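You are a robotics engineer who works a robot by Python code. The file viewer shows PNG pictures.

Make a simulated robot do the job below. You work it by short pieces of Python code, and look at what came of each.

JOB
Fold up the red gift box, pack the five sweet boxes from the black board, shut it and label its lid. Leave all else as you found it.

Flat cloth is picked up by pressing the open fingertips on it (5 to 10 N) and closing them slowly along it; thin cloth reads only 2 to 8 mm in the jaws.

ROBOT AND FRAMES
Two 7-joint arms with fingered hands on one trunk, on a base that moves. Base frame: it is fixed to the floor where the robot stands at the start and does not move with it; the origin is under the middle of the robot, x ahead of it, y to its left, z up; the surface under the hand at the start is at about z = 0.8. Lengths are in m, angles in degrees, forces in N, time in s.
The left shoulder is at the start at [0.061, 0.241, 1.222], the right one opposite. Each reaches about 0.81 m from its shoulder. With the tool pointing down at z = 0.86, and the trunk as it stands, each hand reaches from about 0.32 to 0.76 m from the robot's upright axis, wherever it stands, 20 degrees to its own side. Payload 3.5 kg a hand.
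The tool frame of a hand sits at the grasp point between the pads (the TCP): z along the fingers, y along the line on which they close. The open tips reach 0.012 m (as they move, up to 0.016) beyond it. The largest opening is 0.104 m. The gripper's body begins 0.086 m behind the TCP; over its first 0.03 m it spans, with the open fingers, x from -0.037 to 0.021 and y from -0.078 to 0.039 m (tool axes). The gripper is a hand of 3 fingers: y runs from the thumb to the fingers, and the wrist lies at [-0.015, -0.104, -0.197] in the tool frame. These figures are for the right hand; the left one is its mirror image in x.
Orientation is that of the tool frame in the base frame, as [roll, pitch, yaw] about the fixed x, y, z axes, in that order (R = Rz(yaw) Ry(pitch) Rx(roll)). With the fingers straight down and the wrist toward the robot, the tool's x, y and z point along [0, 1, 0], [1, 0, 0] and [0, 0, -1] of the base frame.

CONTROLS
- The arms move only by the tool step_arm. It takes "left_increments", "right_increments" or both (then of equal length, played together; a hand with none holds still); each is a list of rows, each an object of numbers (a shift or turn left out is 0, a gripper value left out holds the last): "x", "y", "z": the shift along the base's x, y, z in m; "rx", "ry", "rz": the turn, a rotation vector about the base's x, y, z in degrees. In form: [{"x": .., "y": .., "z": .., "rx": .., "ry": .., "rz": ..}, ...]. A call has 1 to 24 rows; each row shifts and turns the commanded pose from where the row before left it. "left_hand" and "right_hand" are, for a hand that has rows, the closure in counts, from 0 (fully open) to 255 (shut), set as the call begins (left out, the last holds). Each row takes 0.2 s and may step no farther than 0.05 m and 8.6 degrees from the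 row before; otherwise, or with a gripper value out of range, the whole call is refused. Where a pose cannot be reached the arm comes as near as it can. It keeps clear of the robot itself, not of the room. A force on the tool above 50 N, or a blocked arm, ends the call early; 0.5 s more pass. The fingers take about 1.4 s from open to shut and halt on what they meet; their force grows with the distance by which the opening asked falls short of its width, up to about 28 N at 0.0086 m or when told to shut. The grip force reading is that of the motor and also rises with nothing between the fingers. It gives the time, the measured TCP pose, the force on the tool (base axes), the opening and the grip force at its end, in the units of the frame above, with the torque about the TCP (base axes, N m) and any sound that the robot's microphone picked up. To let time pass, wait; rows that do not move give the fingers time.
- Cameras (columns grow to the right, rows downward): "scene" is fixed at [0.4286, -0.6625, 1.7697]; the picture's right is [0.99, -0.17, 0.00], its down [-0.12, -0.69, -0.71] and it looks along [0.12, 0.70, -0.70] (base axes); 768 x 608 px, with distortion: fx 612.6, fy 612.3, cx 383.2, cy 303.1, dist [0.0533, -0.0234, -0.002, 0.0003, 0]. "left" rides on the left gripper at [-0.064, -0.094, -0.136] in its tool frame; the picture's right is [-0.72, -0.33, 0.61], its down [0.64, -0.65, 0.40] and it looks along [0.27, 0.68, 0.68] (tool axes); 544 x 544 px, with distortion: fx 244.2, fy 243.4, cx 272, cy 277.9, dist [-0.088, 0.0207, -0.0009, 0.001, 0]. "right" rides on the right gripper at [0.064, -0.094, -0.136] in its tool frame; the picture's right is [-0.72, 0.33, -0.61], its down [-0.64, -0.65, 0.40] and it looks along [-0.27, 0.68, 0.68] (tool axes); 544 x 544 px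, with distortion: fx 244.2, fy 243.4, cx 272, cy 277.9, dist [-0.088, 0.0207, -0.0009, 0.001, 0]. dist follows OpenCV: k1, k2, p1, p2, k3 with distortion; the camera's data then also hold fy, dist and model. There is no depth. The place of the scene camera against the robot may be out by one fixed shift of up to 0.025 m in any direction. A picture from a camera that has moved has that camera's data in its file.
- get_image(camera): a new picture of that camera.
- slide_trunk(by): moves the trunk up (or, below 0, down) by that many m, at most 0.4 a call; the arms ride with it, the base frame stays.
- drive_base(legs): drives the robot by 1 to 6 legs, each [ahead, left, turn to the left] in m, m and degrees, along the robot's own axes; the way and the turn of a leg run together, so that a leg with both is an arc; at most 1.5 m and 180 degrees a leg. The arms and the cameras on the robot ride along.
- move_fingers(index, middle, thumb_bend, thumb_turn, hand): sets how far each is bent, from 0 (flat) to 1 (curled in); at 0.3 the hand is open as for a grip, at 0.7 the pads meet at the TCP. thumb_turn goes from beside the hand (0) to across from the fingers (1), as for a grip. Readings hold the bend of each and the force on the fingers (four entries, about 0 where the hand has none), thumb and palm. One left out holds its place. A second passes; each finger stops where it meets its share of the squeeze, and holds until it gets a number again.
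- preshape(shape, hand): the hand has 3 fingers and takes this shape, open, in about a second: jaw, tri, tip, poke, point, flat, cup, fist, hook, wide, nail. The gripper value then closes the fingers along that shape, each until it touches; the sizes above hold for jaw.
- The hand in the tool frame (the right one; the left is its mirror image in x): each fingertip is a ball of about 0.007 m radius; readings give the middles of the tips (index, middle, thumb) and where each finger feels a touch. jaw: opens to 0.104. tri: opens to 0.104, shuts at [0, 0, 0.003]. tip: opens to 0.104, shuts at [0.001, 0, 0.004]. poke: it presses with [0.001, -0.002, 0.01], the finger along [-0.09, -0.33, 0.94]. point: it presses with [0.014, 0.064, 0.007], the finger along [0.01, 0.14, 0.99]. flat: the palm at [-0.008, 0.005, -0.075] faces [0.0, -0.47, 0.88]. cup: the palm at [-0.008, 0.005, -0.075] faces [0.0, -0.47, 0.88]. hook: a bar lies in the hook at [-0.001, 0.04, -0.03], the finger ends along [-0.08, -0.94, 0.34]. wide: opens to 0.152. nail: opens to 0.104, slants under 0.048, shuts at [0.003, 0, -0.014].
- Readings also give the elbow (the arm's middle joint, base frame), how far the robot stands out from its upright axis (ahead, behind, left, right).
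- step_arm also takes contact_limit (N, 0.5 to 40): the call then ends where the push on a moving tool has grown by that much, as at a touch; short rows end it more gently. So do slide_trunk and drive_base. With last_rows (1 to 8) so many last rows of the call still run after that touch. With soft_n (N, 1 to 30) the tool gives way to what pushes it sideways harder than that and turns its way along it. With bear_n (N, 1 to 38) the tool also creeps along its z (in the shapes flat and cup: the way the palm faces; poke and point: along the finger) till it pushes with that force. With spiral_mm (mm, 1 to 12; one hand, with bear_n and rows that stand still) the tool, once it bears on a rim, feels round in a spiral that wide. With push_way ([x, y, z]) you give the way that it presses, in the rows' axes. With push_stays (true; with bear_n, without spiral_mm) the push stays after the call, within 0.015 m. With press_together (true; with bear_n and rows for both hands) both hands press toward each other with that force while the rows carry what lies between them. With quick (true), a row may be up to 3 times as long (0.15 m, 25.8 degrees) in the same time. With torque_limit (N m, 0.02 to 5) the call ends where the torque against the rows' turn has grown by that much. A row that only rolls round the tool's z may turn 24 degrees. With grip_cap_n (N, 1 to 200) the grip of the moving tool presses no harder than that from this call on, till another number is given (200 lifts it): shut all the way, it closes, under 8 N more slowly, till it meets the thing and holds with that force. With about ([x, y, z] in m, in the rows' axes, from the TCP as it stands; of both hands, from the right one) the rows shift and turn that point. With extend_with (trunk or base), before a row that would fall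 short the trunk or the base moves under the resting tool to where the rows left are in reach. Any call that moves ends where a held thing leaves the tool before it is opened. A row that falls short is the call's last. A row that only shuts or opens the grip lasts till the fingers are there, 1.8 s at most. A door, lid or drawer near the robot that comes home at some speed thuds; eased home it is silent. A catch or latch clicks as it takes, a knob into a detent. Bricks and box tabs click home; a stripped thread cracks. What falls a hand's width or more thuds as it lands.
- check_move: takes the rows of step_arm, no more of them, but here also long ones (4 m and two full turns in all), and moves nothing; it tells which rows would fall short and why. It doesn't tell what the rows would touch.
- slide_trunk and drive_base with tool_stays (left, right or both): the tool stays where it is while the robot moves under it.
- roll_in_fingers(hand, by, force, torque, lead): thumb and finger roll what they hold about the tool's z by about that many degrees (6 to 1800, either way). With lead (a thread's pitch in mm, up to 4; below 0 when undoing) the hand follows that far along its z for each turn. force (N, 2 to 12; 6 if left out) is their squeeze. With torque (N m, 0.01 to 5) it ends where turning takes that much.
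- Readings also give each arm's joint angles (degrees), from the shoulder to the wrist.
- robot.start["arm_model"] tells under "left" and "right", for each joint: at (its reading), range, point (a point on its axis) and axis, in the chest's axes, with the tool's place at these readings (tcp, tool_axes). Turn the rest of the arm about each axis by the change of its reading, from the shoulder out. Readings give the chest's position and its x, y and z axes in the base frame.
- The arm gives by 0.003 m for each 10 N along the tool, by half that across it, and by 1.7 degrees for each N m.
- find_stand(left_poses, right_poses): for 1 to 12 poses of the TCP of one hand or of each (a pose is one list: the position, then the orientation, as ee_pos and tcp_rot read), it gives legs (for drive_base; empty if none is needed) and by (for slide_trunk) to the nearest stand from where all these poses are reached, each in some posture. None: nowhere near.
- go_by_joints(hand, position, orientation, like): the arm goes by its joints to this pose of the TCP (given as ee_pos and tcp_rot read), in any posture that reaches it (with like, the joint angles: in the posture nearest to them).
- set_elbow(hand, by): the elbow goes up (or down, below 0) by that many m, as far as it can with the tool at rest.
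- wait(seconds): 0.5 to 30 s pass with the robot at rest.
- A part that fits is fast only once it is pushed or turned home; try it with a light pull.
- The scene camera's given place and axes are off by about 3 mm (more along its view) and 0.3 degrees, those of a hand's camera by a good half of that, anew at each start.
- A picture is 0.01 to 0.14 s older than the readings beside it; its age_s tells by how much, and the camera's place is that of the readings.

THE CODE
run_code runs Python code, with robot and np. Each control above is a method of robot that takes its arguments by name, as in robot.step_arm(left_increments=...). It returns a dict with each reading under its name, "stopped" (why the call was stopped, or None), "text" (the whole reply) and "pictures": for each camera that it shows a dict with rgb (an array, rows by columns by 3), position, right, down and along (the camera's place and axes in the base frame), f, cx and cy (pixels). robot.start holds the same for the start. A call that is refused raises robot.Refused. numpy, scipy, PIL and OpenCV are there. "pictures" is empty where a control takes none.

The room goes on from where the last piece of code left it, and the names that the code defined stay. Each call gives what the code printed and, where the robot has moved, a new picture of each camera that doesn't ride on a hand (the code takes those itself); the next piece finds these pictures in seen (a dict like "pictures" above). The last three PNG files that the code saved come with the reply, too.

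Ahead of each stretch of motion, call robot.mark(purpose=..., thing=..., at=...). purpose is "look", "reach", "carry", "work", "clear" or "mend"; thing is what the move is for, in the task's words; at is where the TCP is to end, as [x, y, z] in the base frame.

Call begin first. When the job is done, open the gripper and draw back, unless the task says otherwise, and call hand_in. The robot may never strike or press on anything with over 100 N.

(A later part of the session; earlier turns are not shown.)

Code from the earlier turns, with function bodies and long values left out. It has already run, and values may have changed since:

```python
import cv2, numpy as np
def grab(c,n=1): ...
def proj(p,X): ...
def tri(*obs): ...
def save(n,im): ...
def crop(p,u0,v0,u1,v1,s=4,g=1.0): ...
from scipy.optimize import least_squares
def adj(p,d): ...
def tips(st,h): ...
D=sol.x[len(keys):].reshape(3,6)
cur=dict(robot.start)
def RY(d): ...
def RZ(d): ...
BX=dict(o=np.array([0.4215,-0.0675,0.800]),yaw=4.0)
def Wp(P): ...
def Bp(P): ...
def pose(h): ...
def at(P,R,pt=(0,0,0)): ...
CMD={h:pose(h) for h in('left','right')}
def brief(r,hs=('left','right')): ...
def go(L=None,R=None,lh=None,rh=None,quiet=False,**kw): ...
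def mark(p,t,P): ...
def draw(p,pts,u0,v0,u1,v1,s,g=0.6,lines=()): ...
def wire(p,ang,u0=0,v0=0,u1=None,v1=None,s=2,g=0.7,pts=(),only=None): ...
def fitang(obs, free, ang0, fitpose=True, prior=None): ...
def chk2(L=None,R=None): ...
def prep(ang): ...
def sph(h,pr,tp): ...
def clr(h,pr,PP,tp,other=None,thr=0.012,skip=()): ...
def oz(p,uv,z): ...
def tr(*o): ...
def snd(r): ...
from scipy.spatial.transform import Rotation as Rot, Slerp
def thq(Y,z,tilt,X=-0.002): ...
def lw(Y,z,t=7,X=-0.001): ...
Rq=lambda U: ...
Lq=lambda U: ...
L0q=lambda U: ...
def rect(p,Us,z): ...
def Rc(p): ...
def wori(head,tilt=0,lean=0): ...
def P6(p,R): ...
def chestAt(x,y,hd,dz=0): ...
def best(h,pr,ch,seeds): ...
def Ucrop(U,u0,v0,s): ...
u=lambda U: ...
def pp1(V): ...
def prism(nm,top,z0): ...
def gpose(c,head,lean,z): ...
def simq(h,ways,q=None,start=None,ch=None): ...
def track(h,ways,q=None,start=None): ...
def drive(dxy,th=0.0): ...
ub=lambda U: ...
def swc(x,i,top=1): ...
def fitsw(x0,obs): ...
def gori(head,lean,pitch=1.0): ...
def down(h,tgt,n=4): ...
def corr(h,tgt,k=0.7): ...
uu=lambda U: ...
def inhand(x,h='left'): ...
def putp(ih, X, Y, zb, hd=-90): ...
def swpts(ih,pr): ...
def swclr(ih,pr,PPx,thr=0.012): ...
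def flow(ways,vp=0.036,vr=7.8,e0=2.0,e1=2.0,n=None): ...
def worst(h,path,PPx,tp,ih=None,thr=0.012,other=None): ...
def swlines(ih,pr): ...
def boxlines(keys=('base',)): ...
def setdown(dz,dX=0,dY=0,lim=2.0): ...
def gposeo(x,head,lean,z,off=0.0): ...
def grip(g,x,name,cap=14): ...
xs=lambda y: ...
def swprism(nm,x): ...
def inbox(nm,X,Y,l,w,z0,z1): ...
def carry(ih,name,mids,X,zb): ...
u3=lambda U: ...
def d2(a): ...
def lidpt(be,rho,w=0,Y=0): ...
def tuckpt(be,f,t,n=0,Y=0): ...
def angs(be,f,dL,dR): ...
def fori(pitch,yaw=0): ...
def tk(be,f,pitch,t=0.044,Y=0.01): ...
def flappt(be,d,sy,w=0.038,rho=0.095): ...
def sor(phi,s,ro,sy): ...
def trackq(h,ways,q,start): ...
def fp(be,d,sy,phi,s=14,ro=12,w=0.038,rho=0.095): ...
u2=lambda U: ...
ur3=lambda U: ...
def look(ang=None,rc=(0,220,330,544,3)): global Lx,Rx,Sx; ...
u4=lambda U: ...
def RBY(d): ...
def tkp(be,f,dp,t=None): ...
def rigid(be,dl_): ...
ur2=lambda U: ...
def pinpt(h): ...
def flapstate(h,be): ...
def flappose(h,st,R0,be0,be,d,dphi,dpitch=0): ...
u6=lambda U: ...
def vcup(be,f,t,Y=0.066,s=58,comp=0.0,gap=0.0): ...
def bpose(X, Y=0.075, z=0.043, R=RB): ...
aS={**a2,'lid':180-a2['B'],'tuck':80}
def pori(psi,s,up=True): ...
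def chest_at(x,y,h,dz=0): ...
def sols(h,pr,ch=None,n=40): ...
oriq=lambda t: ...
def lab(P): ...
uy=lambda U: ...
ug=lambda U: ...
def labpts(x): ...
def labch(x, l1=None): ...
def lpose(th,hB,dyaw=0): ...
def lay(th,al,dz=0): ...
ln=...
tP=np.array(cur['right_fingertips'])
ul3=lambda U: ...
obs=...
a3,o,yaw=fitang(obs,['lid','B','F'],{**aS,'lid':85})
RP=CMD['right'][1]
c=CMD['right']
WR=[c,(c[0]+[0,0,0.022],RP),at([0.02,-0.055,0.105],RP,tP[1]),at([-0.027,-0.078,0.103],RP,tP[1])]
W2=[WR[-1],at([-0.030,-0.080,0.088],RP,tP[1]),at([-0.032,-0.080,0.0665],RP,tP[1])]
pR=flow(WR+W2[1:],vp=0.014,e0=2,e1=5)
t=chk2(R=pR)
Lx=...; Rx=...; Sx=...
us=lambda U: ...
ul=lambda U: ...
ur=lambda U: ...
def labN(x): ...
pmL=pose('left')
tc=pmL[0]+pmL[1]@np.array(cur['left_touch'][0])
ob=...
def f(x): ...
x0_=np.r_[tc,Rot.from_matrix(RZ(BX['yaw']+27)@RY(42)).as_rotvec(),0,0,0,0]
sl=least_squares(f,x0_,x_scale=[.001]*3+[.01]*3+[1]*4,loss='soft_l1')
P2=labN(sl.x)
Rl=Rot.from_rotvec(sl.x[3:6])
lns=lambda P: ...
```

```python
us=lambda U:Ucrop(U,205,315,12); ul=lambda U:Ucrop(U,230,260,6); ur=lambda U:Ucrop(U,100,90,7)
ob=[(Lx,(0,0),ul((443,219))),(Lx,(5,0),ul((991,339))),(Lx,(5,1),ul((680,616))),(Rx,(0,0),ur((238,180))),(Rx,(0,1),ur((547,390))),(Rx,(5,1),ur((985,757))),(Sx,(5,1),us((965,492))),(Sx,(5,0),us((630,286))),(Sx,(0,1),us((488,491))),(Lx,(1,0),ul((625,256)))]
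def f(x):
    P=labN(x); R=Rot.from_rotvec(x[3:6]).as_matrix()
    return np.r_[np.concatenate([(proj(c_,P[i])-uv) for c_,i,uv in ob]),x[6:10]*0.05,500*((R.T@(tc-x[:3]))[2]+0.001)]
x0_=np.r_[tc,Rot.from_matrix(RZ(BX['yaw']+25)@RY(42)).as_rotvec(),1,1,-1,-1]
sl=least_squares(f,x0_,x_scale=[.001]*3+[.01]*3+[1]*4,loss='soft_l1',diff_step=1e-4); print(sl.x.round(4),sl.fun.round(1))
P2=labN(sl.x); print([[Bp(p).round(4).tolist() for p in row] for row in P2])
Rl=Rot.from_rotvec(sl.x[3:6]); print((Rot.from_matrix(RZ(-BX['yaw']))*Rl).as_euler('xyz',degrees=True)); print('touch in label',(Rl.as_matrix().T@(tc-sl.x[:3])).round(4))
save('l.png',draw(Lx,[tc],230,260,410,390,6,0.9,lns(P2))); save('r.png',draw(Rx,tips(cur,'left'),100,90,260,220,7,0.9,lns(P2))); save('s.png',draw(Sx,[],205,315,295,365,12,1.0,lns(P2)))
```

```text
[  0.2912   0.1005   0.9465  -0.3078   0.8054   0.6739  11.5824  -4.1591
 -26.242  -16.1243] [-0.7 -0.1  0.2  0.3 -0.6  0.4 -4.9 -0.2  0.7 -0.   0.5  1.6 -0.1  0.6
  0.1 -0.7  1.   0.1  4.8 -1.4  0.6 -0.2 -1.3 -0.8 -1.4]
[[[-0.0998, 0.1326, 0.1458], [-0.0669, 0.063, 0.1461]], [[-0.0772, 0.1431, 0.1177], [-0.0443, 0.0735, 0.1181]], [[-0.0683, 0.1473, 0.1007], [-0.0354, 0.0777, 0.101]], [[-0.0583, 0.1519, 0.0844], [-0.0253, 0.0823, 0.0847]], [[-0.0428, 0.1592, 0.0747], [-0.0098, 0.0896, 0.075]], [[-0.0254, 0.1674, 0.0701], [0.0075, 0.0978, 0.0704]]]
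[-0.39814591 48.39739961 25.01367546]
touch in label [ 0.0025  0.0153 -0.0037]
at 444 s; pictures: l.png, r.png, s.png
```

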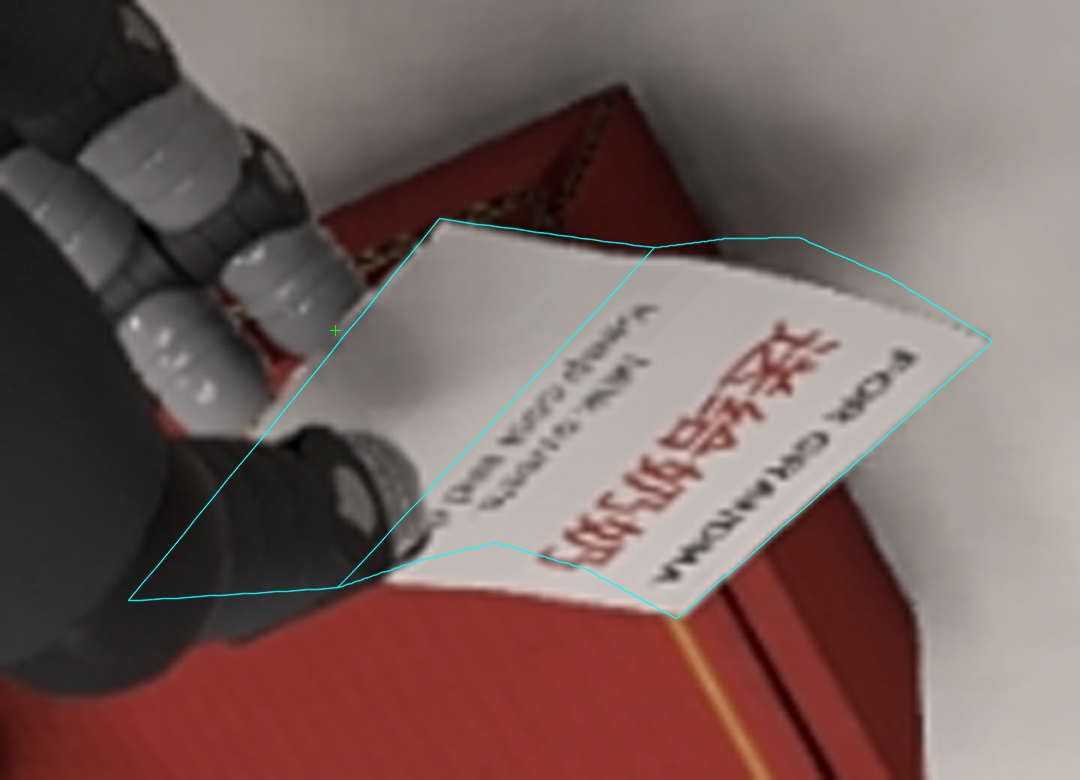

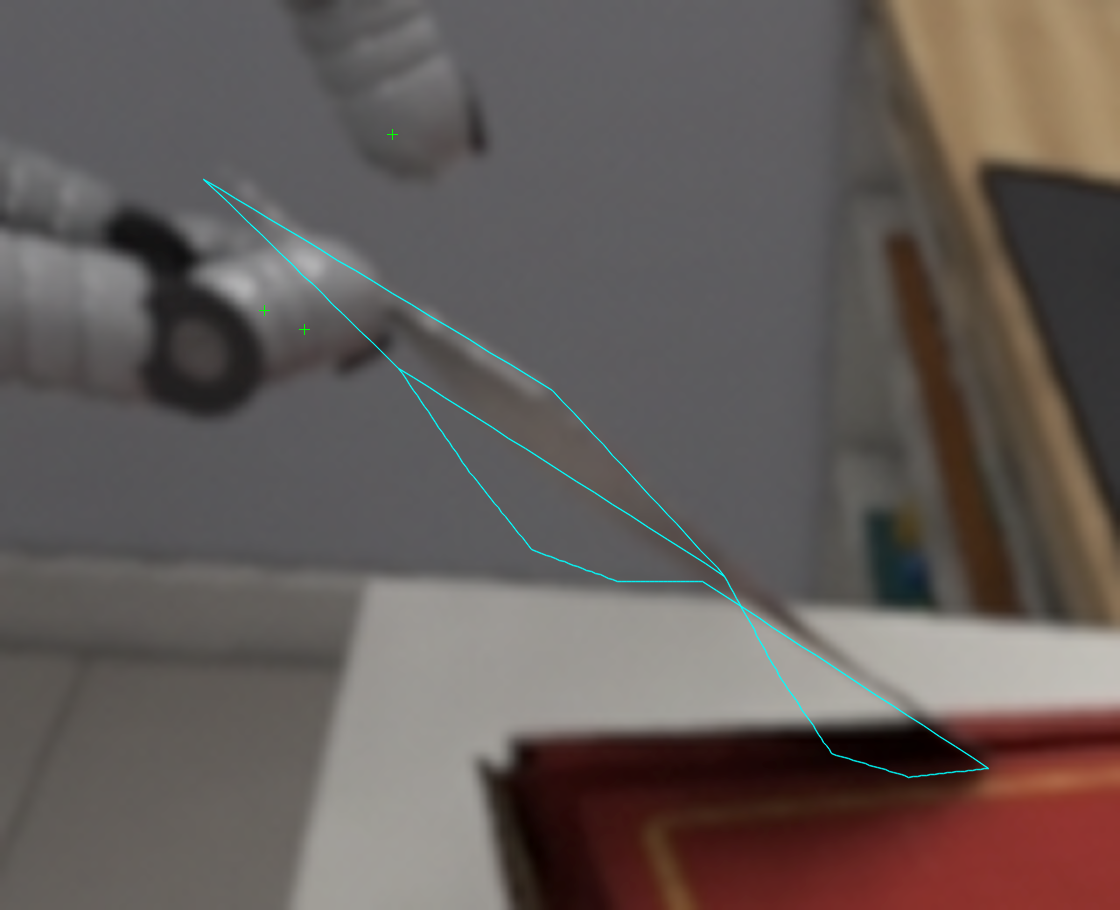

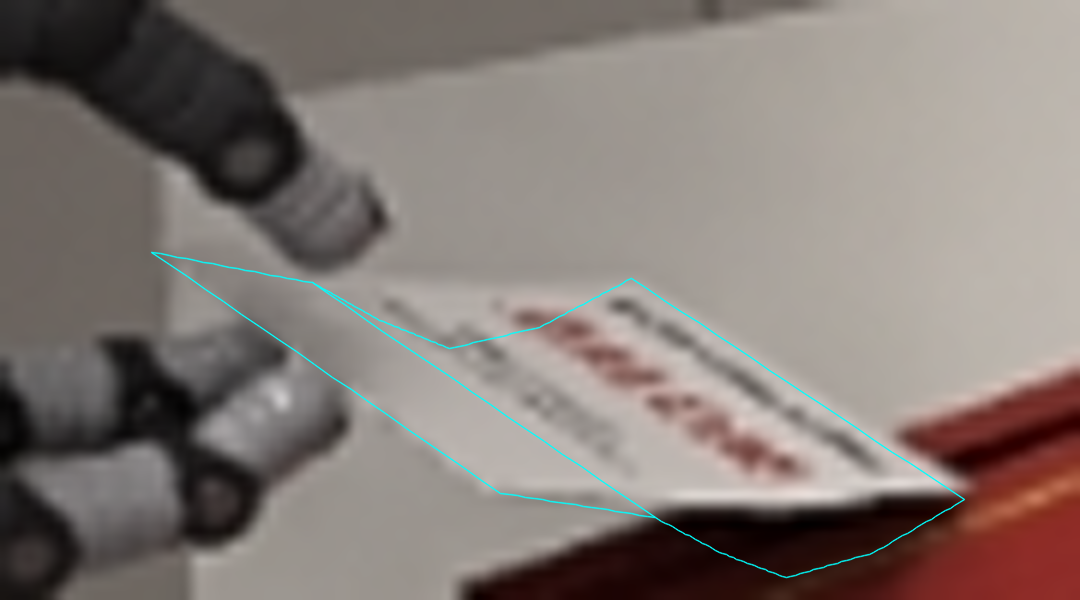

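```python
tcT=np.array([-0.0047,0.0068,0.0039]); c=CMD['left']
def RB_(dyaw,dp,R): return RZ(BX['yaw'])@RY(dp)@RZ(-BX['yaw'])@RZ(dyaw)@R
t0=Bp(c[0]+c[1]@tcT); print(t0)
HV2=at([-0.0205,-0.0037,0.1595],RB_(-25,-3,c[1]),tcT)
M1=at(t0+[0.006,-0.004,0.014],RB_(-2,-1,c[1]),tcT); M2=at(t0+[0.032,-0.045,0.019],RB_(-12,-3,c[1]),tcT)
pL=flow([c,M1,M2],vp=0.008,vr=2.2,e0=3,e1=2); print(len(pL))
t=chk2(pL); print(t); simq('left',[M1,M2,HV2])
if 'every row is in reach' in t:
    mark('mend','label, back over the lid',M2[0])
    r=go(L=pL); brief(r,['right']); print(cur['left_touch'])
    Sx=adj(grab('scene',3),D[2]); Lx=adj(grab('left',2),D[0]); Rx=adj(grab('right',2),D[1])
    save('s.png',crop(Sx,205,300,365,430,7,0.9)); save('l.png',draw(Lx,tips(cur,'left'),230,260,410,390,6,0.9)); save('r.png',crop(Rx,60,40,340,300,4,0.8))
```

```text
[-0.08990961  0.11209197  0.14145389]
11
every row is in reach
left fingertips at the last pose, as now bent (base frame): [[0.321, 0.076, 0.957], [0.325, 0.061, 0.961], [0.337, 0.081, 0.979]]
[-0.082  0.106  0.164] q [  95.   30. -102.  142. -118.   77.  130.] err 0.0023 elbowB [-0.06  0.39  0.41]
[-0.056  0.065  0.169] q [  97.   26. -102.  135. -115.   73.  118.] err 0.0 elbowB [-0.05  0.37  0.42]
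[-0.02  -0.007  0.168] q [  97.   16. -100.  118. -108.   67.   97.] err 0.0 elbowB [-0.04  0.32  0.42]
left joints allow a turn about the tool's z of: [70.0, -40.0]
L B [-0.0565  0.0648  0.1716] rot [-131.0, -14.8, -73.7] F [-0.4, 0.7, 0.2] w 0.0111 gf 0.1 ff [0.6, 0.1, 0.1, 0.0, 0.0, 0.0] q [  96   25 -102  134 -116   74  118]
   tipsB [[-0.0615, 0.0682, 0.1589], [-0.0618, 0.0507, 0.1625], [-0.0449, 0.0678, 0.1797]] bend [0.66, 0.66, 0.65, 1.0] cmd-meas [ 0.0002 -0.0003 -0.0025]
left joints allow a turn about the tool's z of: [70.0, -40.0]
R B [-0.0382 -0.0752  0.0773] rot [-179.9, -27.8, 152.1] F [0.0, 0.3, 7.6] w 0.0001 gf 15.7 ff [0.0, 14.5, 0.0, 0.0, 0.0, 0.0] q [ 56  51 -74 109  87 -43   4]
   tipsB [[-0.0383, -0.0703, 0.0744], [-0.032, -0.0832, 0.0724], [-0.0425, -0.0789, 0.0751]] bend [0.7, 0.73, 0.7, 1.0] cmd-meas [-0.0004 -0.0006 -0.0032]
[[-0.0055, 0.0061, 0.0044], None, None]
at 447 s; pictures: scene, s.png, l.png, r.png
```

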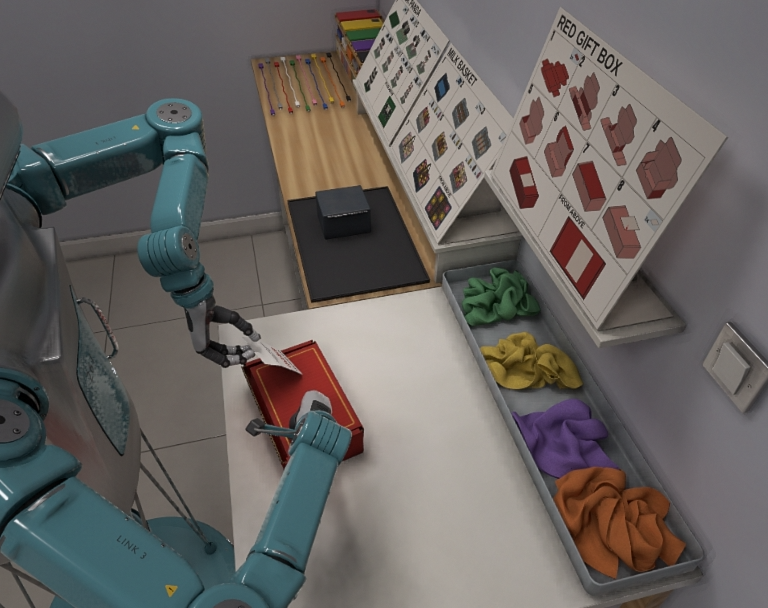

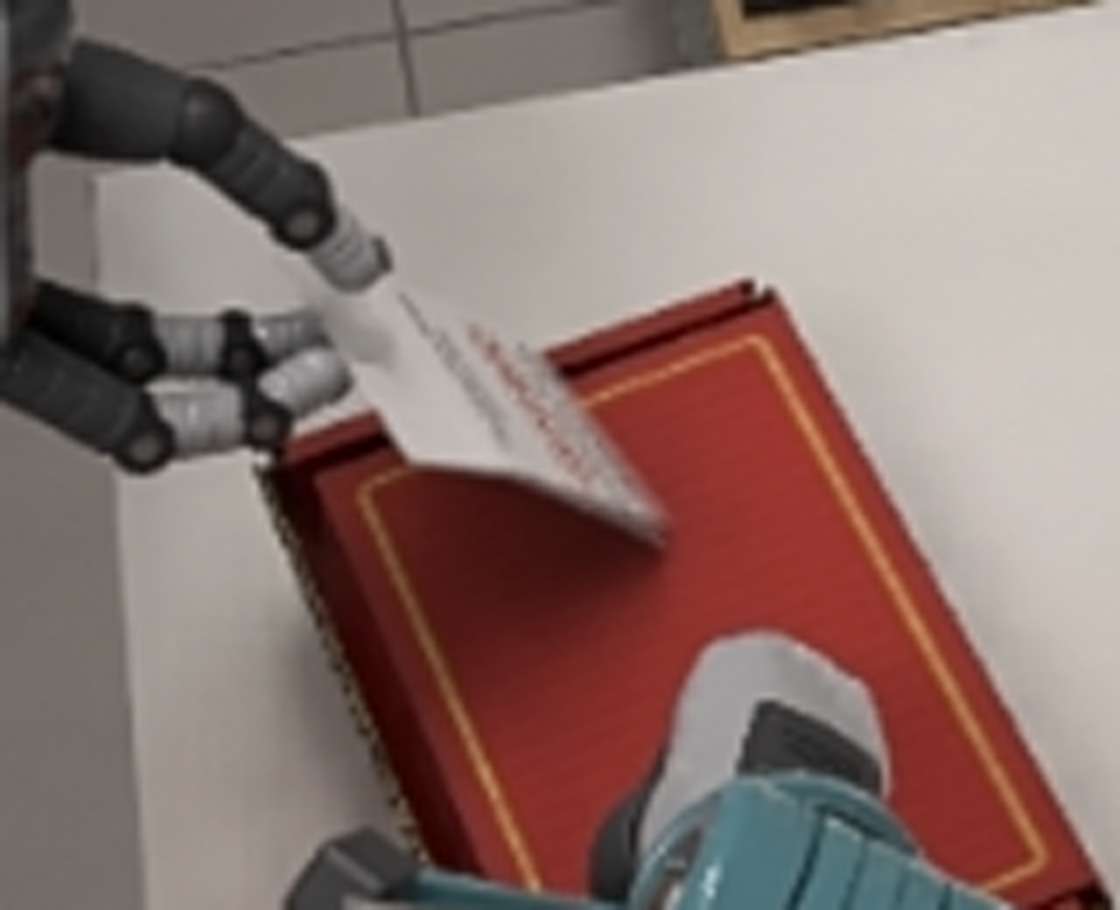

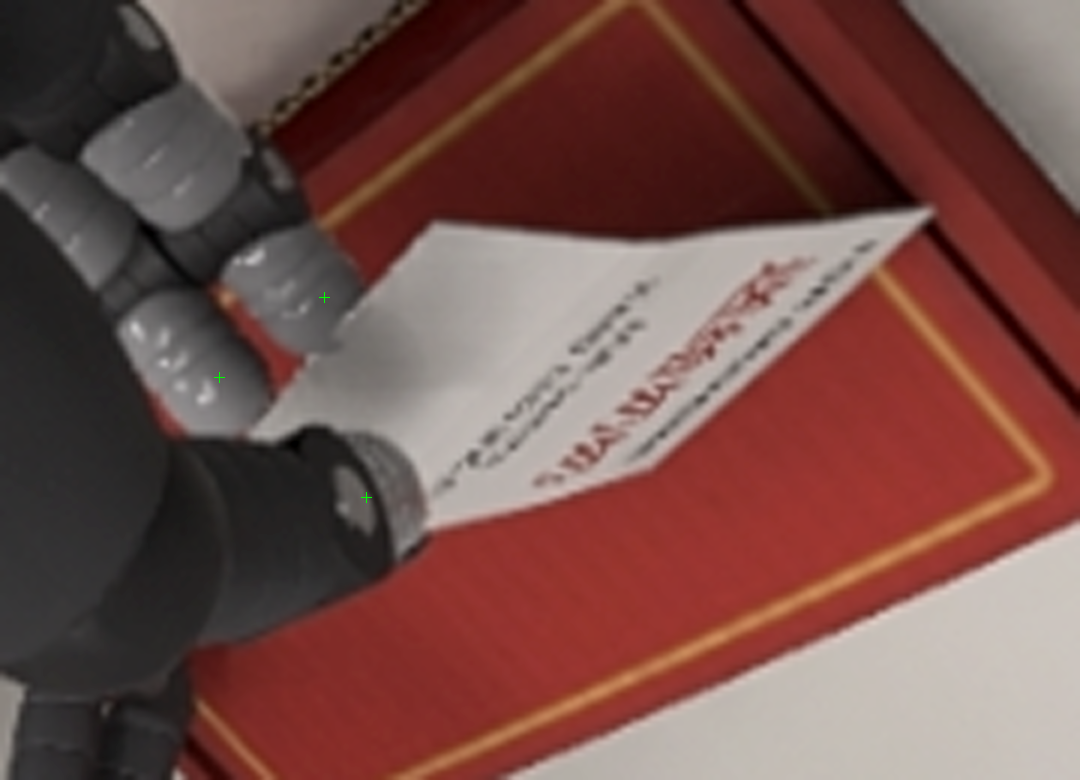

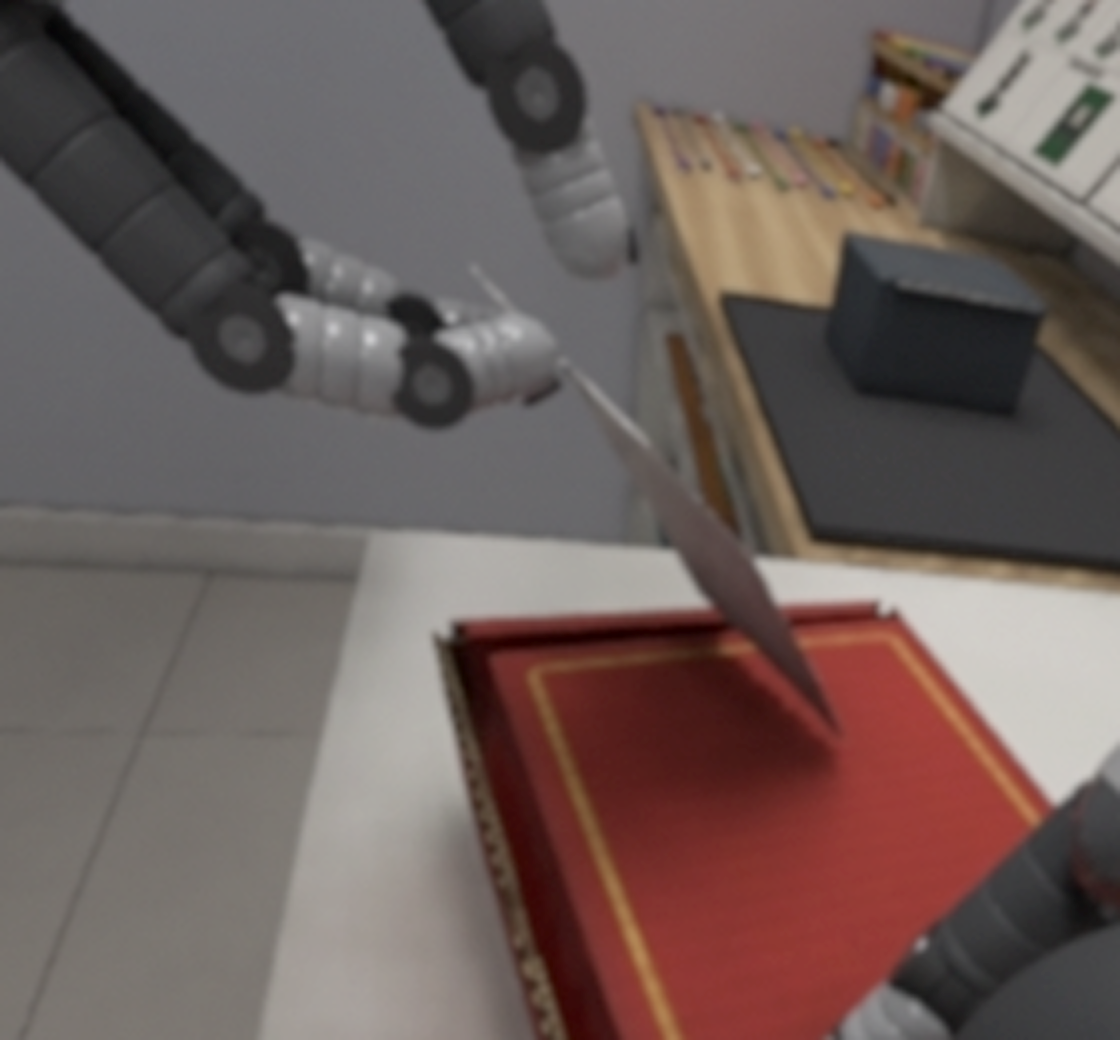

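```python
us=lambda U:Ucrop(U,205,300,7); ul=lambda U:Ucrop(U,230,260,6); ur=lambda U:Ucrop(U,60,40,4)
pmL=pose('left'); tc=pmL[0]+pmL[1]@np.array(cur['left_touch'][0]); print('touch',Bp(tc).round(4))
ob=[(Lx,(0,0),ul((433,221))),(Lx,(1,0),ul((640,241))),(Lx,(3,0),ul((937,211))),(Lx,(3,1),ul((652,469))),(Rx,(0,0),ur((472,266))),(Rx,(0,1),ur((648,443))),(Rx,(3,1),ur((843,738))),(Sx,(3,1),us((668,528))),(Sx,(0,1),us((408,460))),(Sx,(1,1),us((520,473)))]
def f(x):
    P=labch(x); return np.r_[np.concatenate([(proj(c_,P[i])-uv) for c_,i,uv in ob]),x[8]*0.1,(x[6]-0.0375)*1000]
x0_=np.r_[tc,Rot.from_matrix(RZ(BX['yaw']+13)@RY(40)).as_rotvec(),0.0375,15,1]
sl=least_squares(f,x0_,x_scale=[.001]*3+[.01]*3+[.001,1,1],loss='soft_l1'); print(sl.x.round(4),sl.fun.round(1))
P2=labch(sl.x); print([[Bp(p).round(4).tolist() for p in row] for row in P2])
Rl=Rot.from_rotvec(sl.x[3:6]); print((Rot.from_matrix(RZ(-BX['yaw']))*Rl).as_euler('xyz',degrees=True)); print('touch in label',(Rl.as_matrix().T@(tc-sl.x[:3])).round(4))
print('gold',Bp(tr((Lx,ul((1047,478))),(Rx,ur((893,636))),(Sx,us((758,340))))).round(4),Bp(tr((Rx,ur((533,674))),(Sx,us((361,493))))).round(4),Bp(oz(Sx,us((1043,858)),0.869)).round(4))
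save('l.png',draw(Lx,[tc],230,260,410,390,6,0.9,lns(P2))); save('r.png',draw(Rx,tips(cur,'left'),60,40,340,300,4,0.9,lns(P2)))
```

```text
touch [-0.0572  0.0682  0.163 ]
[ 3.3080e-01  6.5200e-02  9.6510e-01 -1.3340e-01  8.1380e-01  5.0090e-01
  3.6600e-02  7.3285e+00 -1.9000e-03] [-0.7  0.2  1.7 -0.6  0.8 -0.2 -1.1 -0.3 -1.8 -1.2 -0.1  0.3  1.7  4.
  3.1  0.3  1.8 -0.6 -0.2 -0.3 -0.  -0.9]
[[[-0.0634, 0.0905, 0.1675], [-0.0466, 0.0155, 0.1617]], [[-0.0392, 0.0979, 0.141], [-0.0225, 0.023, 0.1352]], [[-0.0169, 0.1054, 0.1089], [-0.0001, 0.0305, 0.1031]], [[0.0055, 0.1129, 0.0768], [0.0223, 0.038, 0.071]]]
[ 6.231052   46.40210399 17.15402121]
touch in label [ 0.0029  0.0152 -0.001 ]
gold [0.0634 0.0948 0.0693] [-0.0513  0.0913  0.0675] [ 0.0649 -0.0966  0.0685]
at 447 s; pictures: l.png, r.png
```

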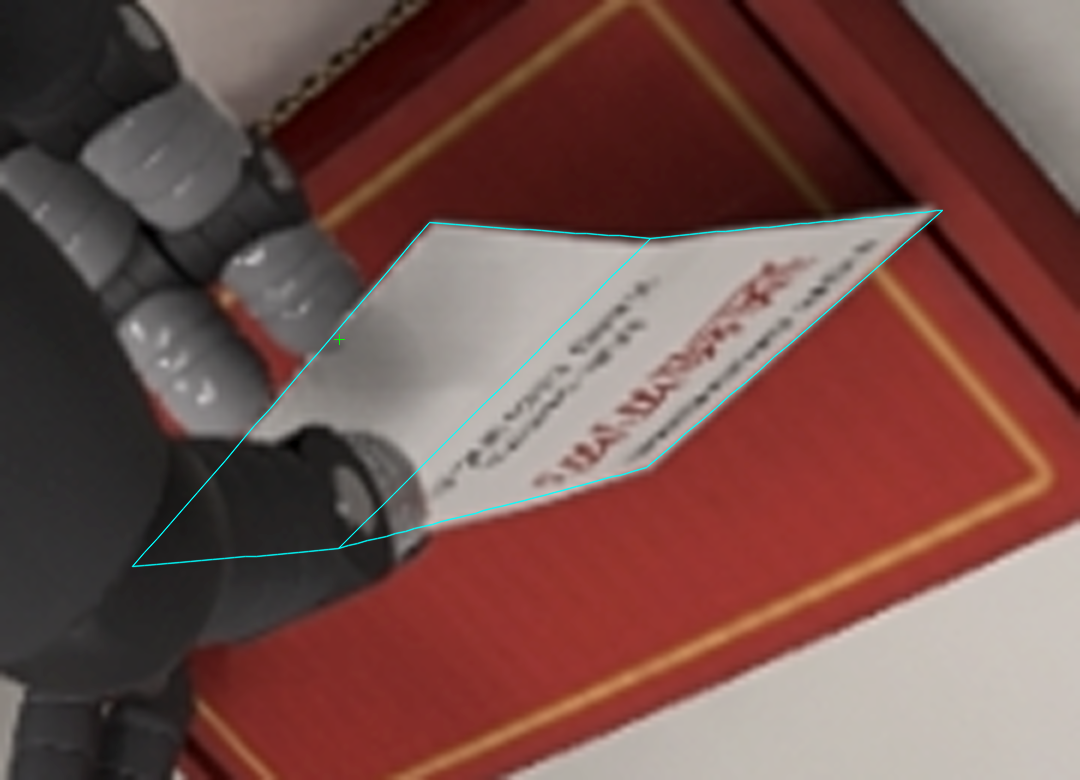

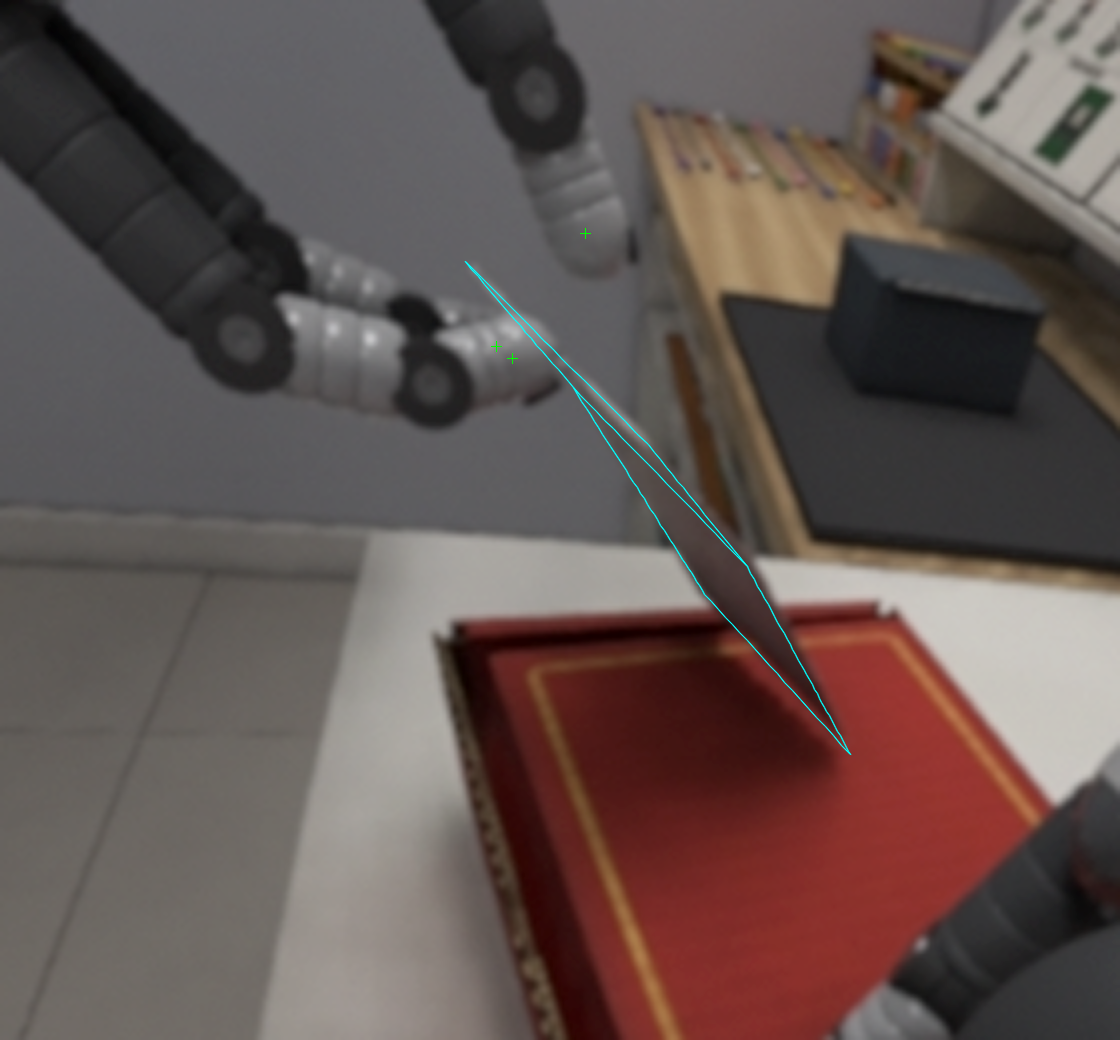

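```python
LH=(P2-[0,0,0.0015]-pmL[0])@pmL[1]; hT=LH[1].mean(0); Rth=pmL[1].T@Rl.as_matrix()
XF=0.0642; YL=-0.020; ZL=0.0675
HV=lay(38,47,0.012); c=CMD['left']
Rm=(Rot.from_rotvec(Rot.from_matrix(HV[1]@c[1].T).as_rotvec()*0.45)*Rot.from_matrix(c[1])).as_matrix()
pL=flow([c,((c[0]+HV[0])/2+[0,0,0.005],Rm),HV],vp=0.010,vr=2.2,e0=2,e1=3); print(len(pL))
print([round(float((p[0]+LH.reshape(-1,3)@p[1].T)[:,2].min()-0.8005),3) for p in pL])
tL=np.array(cur['left_fingertips']); print(worst('left',pL,prep(aS),tL,thr=0.03,other=sph('right',pose('right'),tP)))
t=chk2(pL); print(t)
if 'every row is in reach' in t:
    mark('mend','label, back over its place on the lid',HV[0])
    r=go(L=pL); print(cur['left_touch'])
    Sx=adj(grab('scene',3),D[2]); Lx=adj(grab('left',2),D[0]); Rx=adj(grab('right',2),D[1])
    pmL=pose('left'); P=pmL[0]+LH@pmL[1].T+[0,0,0.0015]
    TG=[Wp([x,y,0.0685]) for x,y in [(XF-0.1163,YL+0.0385),(XF,YL+0.0385),(XF,YL-0.0385),(XF-0.1163,YL-0.0385)]]
    save('s.png',draw(Sx,P.reshape(-1,3),225,320,385,450,7,0.9,ln(TG))); save('l.png',draw(Lx,P.reshape(-1,3),230,240,410,390,6,0.9,ln(TG))); save('r.png',draw(Rx,P.reshape(-1,3),100,70,380,350,4,0.8,ln(TG)))
```

```text
11
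[0.068, 0.07, 0.073, 0.075, 0.077, 0.079, 0.08, 0.08, 0.081, 0.081, 0.08]
{}
every row is in reach
left fingertips at the last pose, as now bent (base frame): [[0.38, 0.018, 0.954], [0.38, 0.002, 0.959], [0.393, 0.02, 0.978]]
left joints allow a turn about the tool's z of: [80.0, -140.0]
L B [-0.0169 -0.0066  0.1689] rot [-121.4, -16.8, -89.0] F [0.7, 0.5, -0.5] w 0.0124 gf 0.1 ff [0.7, 0.0, 0.1, 0.1, 0.1, 0.0] q [  96   18 -103  124 -124   67  107]
   tipsB [[-0.0195, -0.0026, 0.1546], [-0.0239, -0.0198, 0.1596], [-0.0063, -0.0056, 0.1787]] bend [0.65, 0.66, 0.65, 1.0] cmd-meas [-0.0011 -0.0013 -0.0015]
[[-0.0061, 0.0067, 0.0043], None, None]
at 450 s; pictures: scene, s.png, l.png, r.png
```

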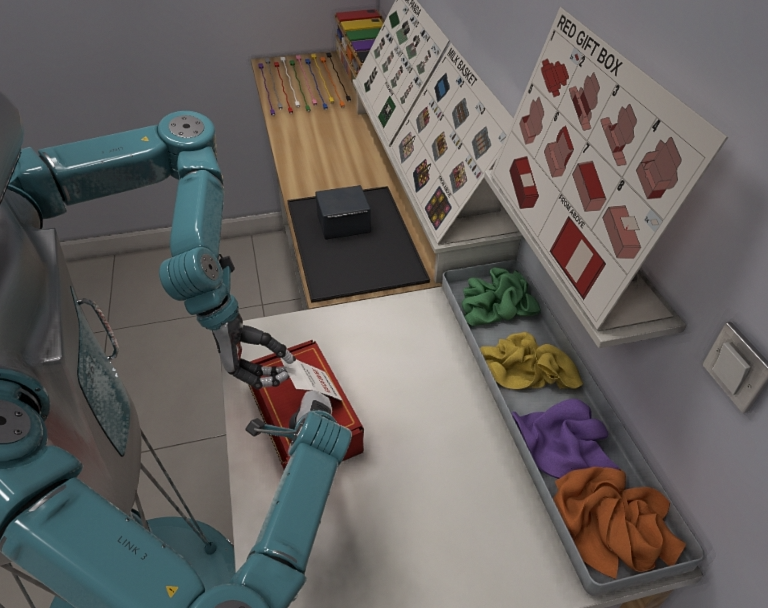

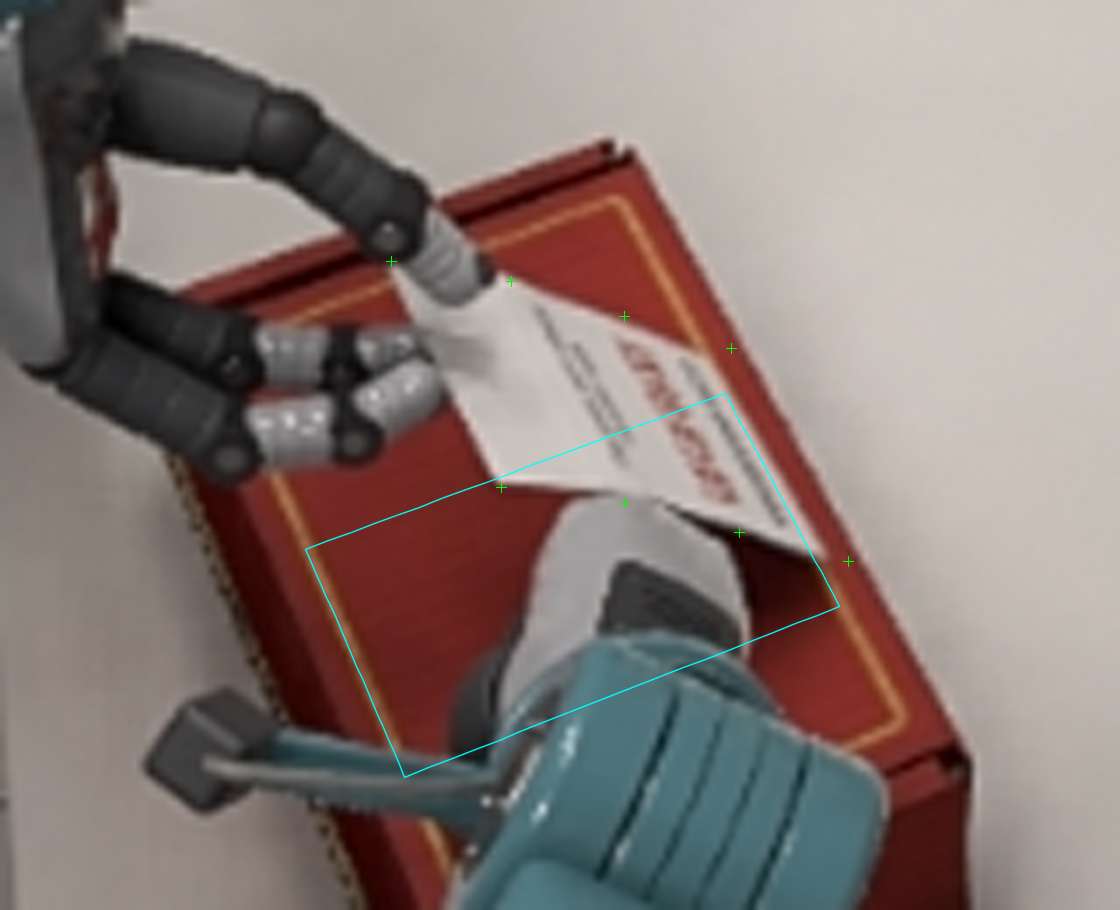

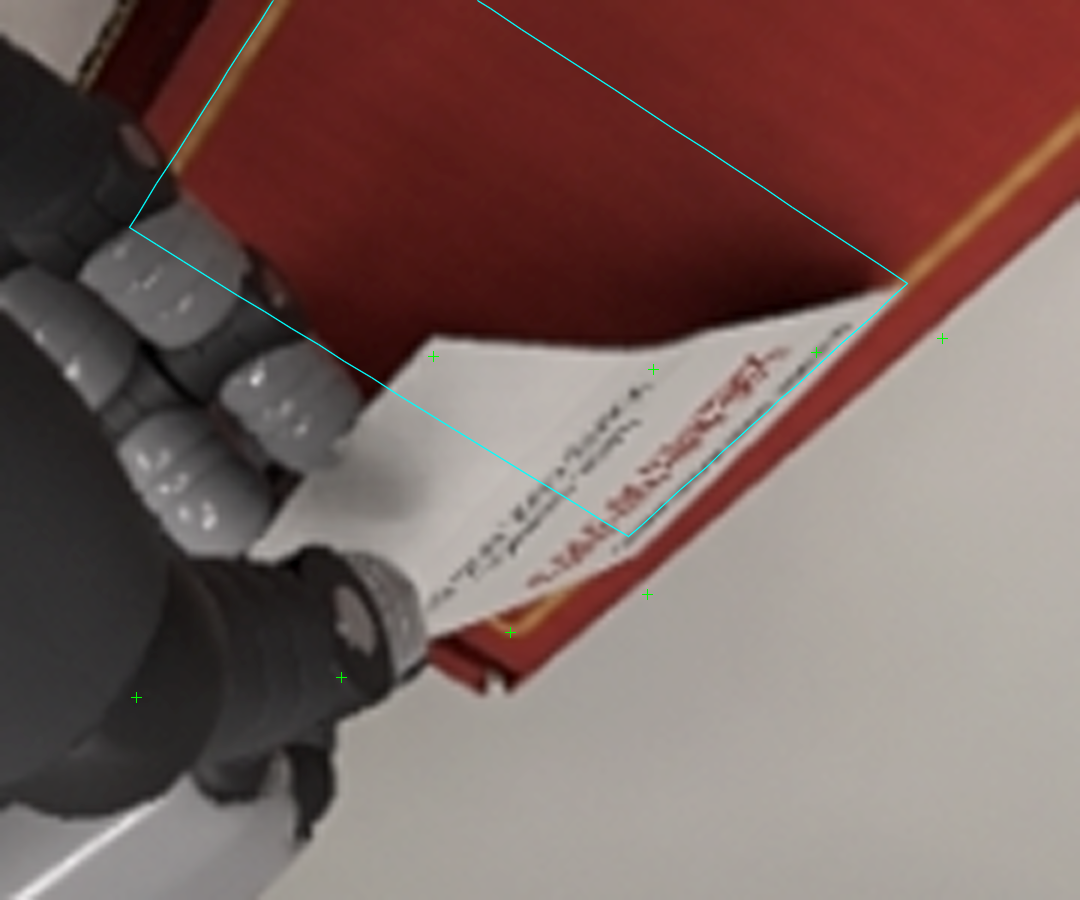

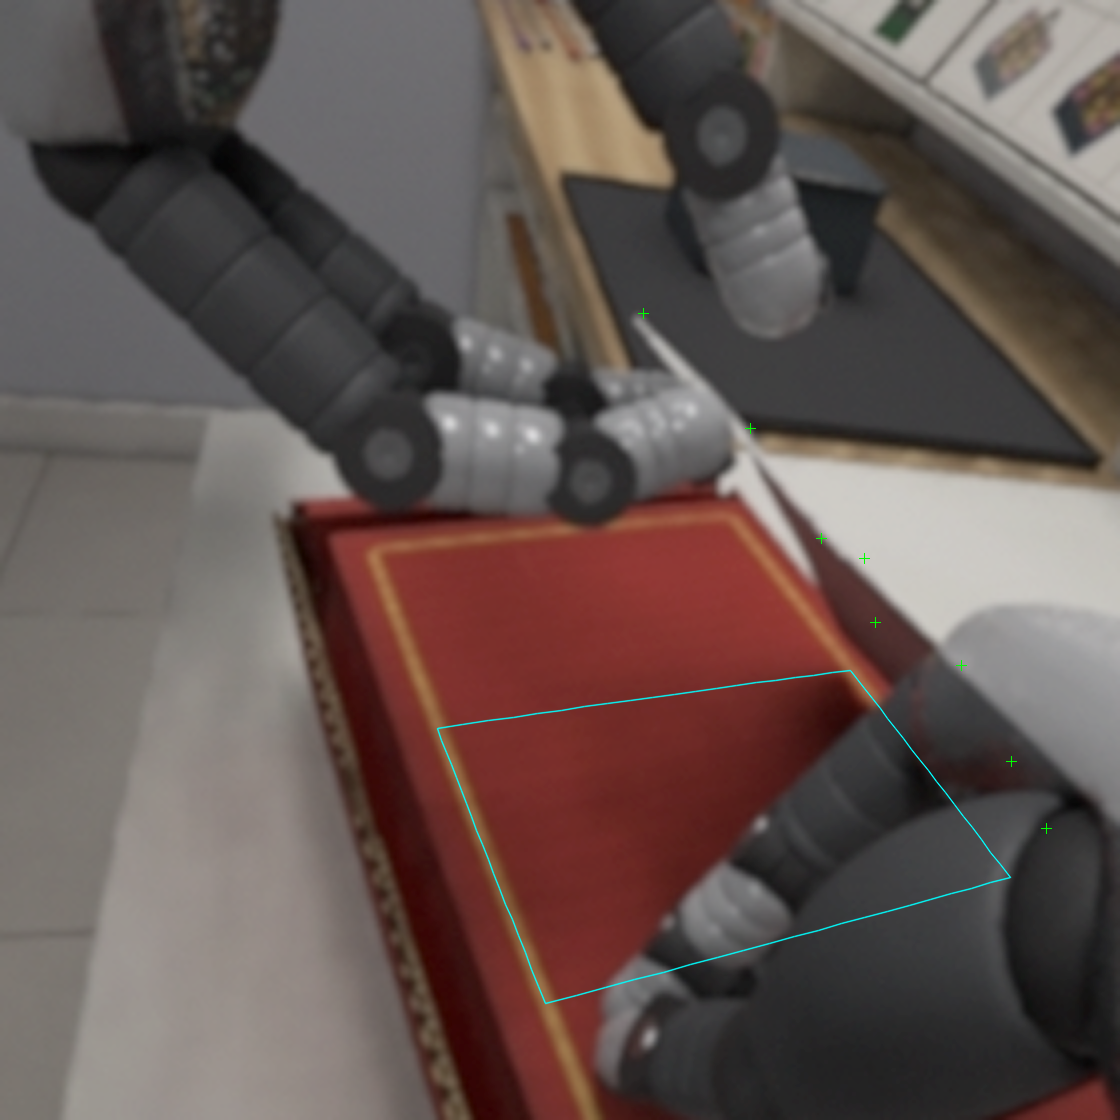

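```python
us=lambda U:Ucrop(U,225,320,7); ul=lambda U:Ucrop(U,230,240,6); ur=lambda U:Ucrop(U,100,70,4)
tc=pmL[0]+pmL[1]@np.array(cur['left_touch'][0]); print('touch',Bp(tc).round(4))
ob=[(Lx,(0,0),ul((432,335))),(Lx,(1,0),ul((640,348))),(Lx,(3,0),ul((903,282))),(Lx,(3,1),ul((636,556))),(Rx,(0,0),ur((636,316))),(Sx,(3,1),us((828,560))),(Sx,(3,0),us((712,358))),(Sx,(0,1),us((500,483))),(Sx,(0,0),us((392,262)))]
x0_=np.r_[tc,Rot.from_matrix(RZ(BX['yaw'])@RY(40)).as_rotvec(),0.0375,15,1]
sl=least_squares(f,x0_,x_scale=[.001]*3+[.01]*3+[.001,1,1],loss='soft_l1'); print(sl.x.round(4),sl.fun.round(1))
P2=labch(sl.x); print([[Bp(p).round(4).tolist() for p in row] for row in P2])
Rl=Rot.from_rotvec(sl.x[3:6]); print((Rot.from_matrix(RZ(-BX['yaw']))*Rl).as_euler('xyz',degrees=True)); print('touch in label',(Rl.as_matrix().T@(tc-sl.x[:3])).round(4))
LH=(P2-[0,0,0.0015]-pmL[0])@pmL[1]; hT=LH[1].mean(0); Rth=pmL[1].T@Rl.as_matrix()
KL=[(40,50,0.002),(42,42,0),(46,30,0),(52,17,0),(57,7,0),(60,1.5,0)]
WL=[CMD['left']]+[lay(*k) for k in KL]
tP=np.array([[0.006,0.007,0.004],[-0.0113,0.0,0.003],[0,-0.007,0.003]])
RPp=at([0.014,-0.034,0.075],RP,tP[1])
for k,p in zip(KL,WL[1:]): print(k,Bp(p[0]).round(3),clr('left',p,prep(aS),tL,sph('right',RPp,tP),0.025))
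simq('left',WL[1:])
```

```text
touch [-0.0159 -0.0032  0.1595]
[ 3.86800e-01  7.40000e-03  9.62900e-01 -1.22000e-01  6.91400e-01
  2.96100e-01  3.67000e-02  1.02431e+01 -4.00000e-04] [-0.4  0.9  1.2 -0.6  1.5  0.5 -0.3  0.1 -0.6  0.   0.1  2.  -1.   1.4
  0.6 -0.3 -0.9  0.1 -0.  -0.8]
[[[-0.0183, 0.0205, 0.1619], [-0.0156, -0.0565, 0.1629]], [[0.0097, 0.0211, 0.1383], [0.0125, -0.0558, 0.1393]], [[0.0352, 0.0216, 0.1076], [0.0379, -0.0553, 0.1086]], [[0.0606, 0.0221, 0.077], [0.0633, -0.0548, 0.078]]]
[-0.97677376 40.06222528  1.40456914]
touch in label [ 0.0029  0.0148 -0.001 ]
(40, 50, 0.002) [-0.014 -0.009  0.162] {}
(42, 42, 0) [-0.021 -0.009  0.153] {}
(46, 30, 0) [-0.028 -0.009  0.141] {}
(52, 17, 0) [-0.032 -0.009  0.127] {}
(57, 7, 0) [-0.031 -0.009  0.116] {}
(60, 1.5, 0) [-0.03  -0.009  0.109] {'idx-lid': 24, 'thb-HAND': 24}
[-0.014 -0.009  0.162] q [  95.   18. -104.  123. -123.   65.  103.] err 0.0003 elbowB [-0.05  0.33  0.41]
[-0.021 -0.009  0.153] q [  94.   18. -104.  123. -123.   65.  103.] err 0.0002 elbowB [-0.05  0.33  0.41]
[-0.028 -0.009  0.141] q [  93.   18. -104.  121. -119.   63.  101.] err 0.0 elbowB [-0.05  0.33  0.4 ]
[-0.032 -0.009  0.127] q [  92.   19. -104.  118. -112.   60.   96.] err 0.0 elbowB [-0.05  0.33  0.39]
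[-0.031 -0.009  0.116] q [  91.   19. -104.  114. -106.   58.   91.] err 0.0 elbowB [-0.05  0.33  0.39]
[-0.03  -0.009  0.109] q [  90.   19. -103.  111. -101.   57.   87.] err 0.0 elbowB [-0.05  0.33  0.38]
at 450 s; pictures: none, as the robot has not moved
```

```python
pL=flow(WL,vp=0.007,vr=2.5,e0=2,e1=2); n=len(pL); print(n)
RH=at([0.014,-0.034,0.089],RP,tP[1])
pR=flow([CMD['right'],at([-0.028,-0.087,0.088],RP,tP[1]),at([0.006,-0.087,0.103],RP,tP[1]),at([0.016,-0.062,0.101],RP,tP[1]),RH],n=n,e0=2,e1=2)
for i,(a_,b_) in enumerate(zip(pL,pR)):
    hz=Bp(a_[0]+a_[1]@hT); m_=Bp(b_[0]+b_[1]@tP[1]); ix=Bp(b_[0]+b_[1]@tP[0]); zl=ZL+(hz[2]-ZL)*(XF-m_[0])/(XF-hz[0])
    print(i,hz.round(3),m_.round(3),'idxY',round(ix[1],3),round(m_[2]-0.007-zl,3),clr('right',b_,{},tP,sph('left',a_,tL),0.02))
t=chk2(pL,pR); print(t)
```

```text
13
0 [ 0.011 -0.019  0.135] [-0.033 -0.082  0.069] idxY -0.066 -0.128 {}
1 [ 0.013 -0.02   0.131] [-0.032 -0.084  0.077] idxY -0.068 -0.118 {}
2 [ 0.01  -0.02   0.125] [-0.029 -0.087  0.087] idxY -0.071 -0.087 {}
3 [ 0.005 -0.02   0.119] [-0.021 -0.088  0.094] idxY -0.072 -0.055 {}
4 [ 0.    -0.02   0.113] [-0.011 -0.089  0.098] idxY -0.073 -0.03 {}
5 [-0.004 -0.02   0.107] [-0.001 -0.089  0.102] idxY -0.073 -0.01 {}
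6 [-0.007 -0.02   0.1  ] [ 0.008 -0.084  0.103] idxY -0.068 0.003 {}
7 [-0.01  -0.02   0.094] [ 0.012 -0.074  0.102] idxY -0.058 0.009 {}
8 [-0.012 -0.02   0.088] [ 0.016 -0.063  0.101] idxY -0.047 0.014 {}
9 [-0.013 -0.02   0.081] [ 0.017 -0.053  0.099] idxY -0.037 0.016 {}
10 [-0.014 -0.02   0.075] [ 0.016 -0.043  0.094] idxY -0.027 0.015 {}
11 [-0.015 -0.02   0.071] [ 0.015 -0.036  0.09 ] idxY -0.02 0.014 {'idx-HAND': 18}
12 [-0.015 -0.02   0.07 ] [ 0.014 -0.034  0.089] idxY -0.018 0.013 {'idx-HAND': 17, 'thb-HAND': 20}
every row is in reach
left fingertips at the last pose, as now bent (base frame): [[0.364, 0.013, 0.897], [0.366, -0.002, 0.903], [0.385, 0.016, 0.916]]
right fingertips at the last pose, as now bent (base frame): [[0.412, 0.008, 0.895], [0.421, -0.002, 0.892], [0.411, -0.001, 0.895]]
at 450 s; pictures: scene
```

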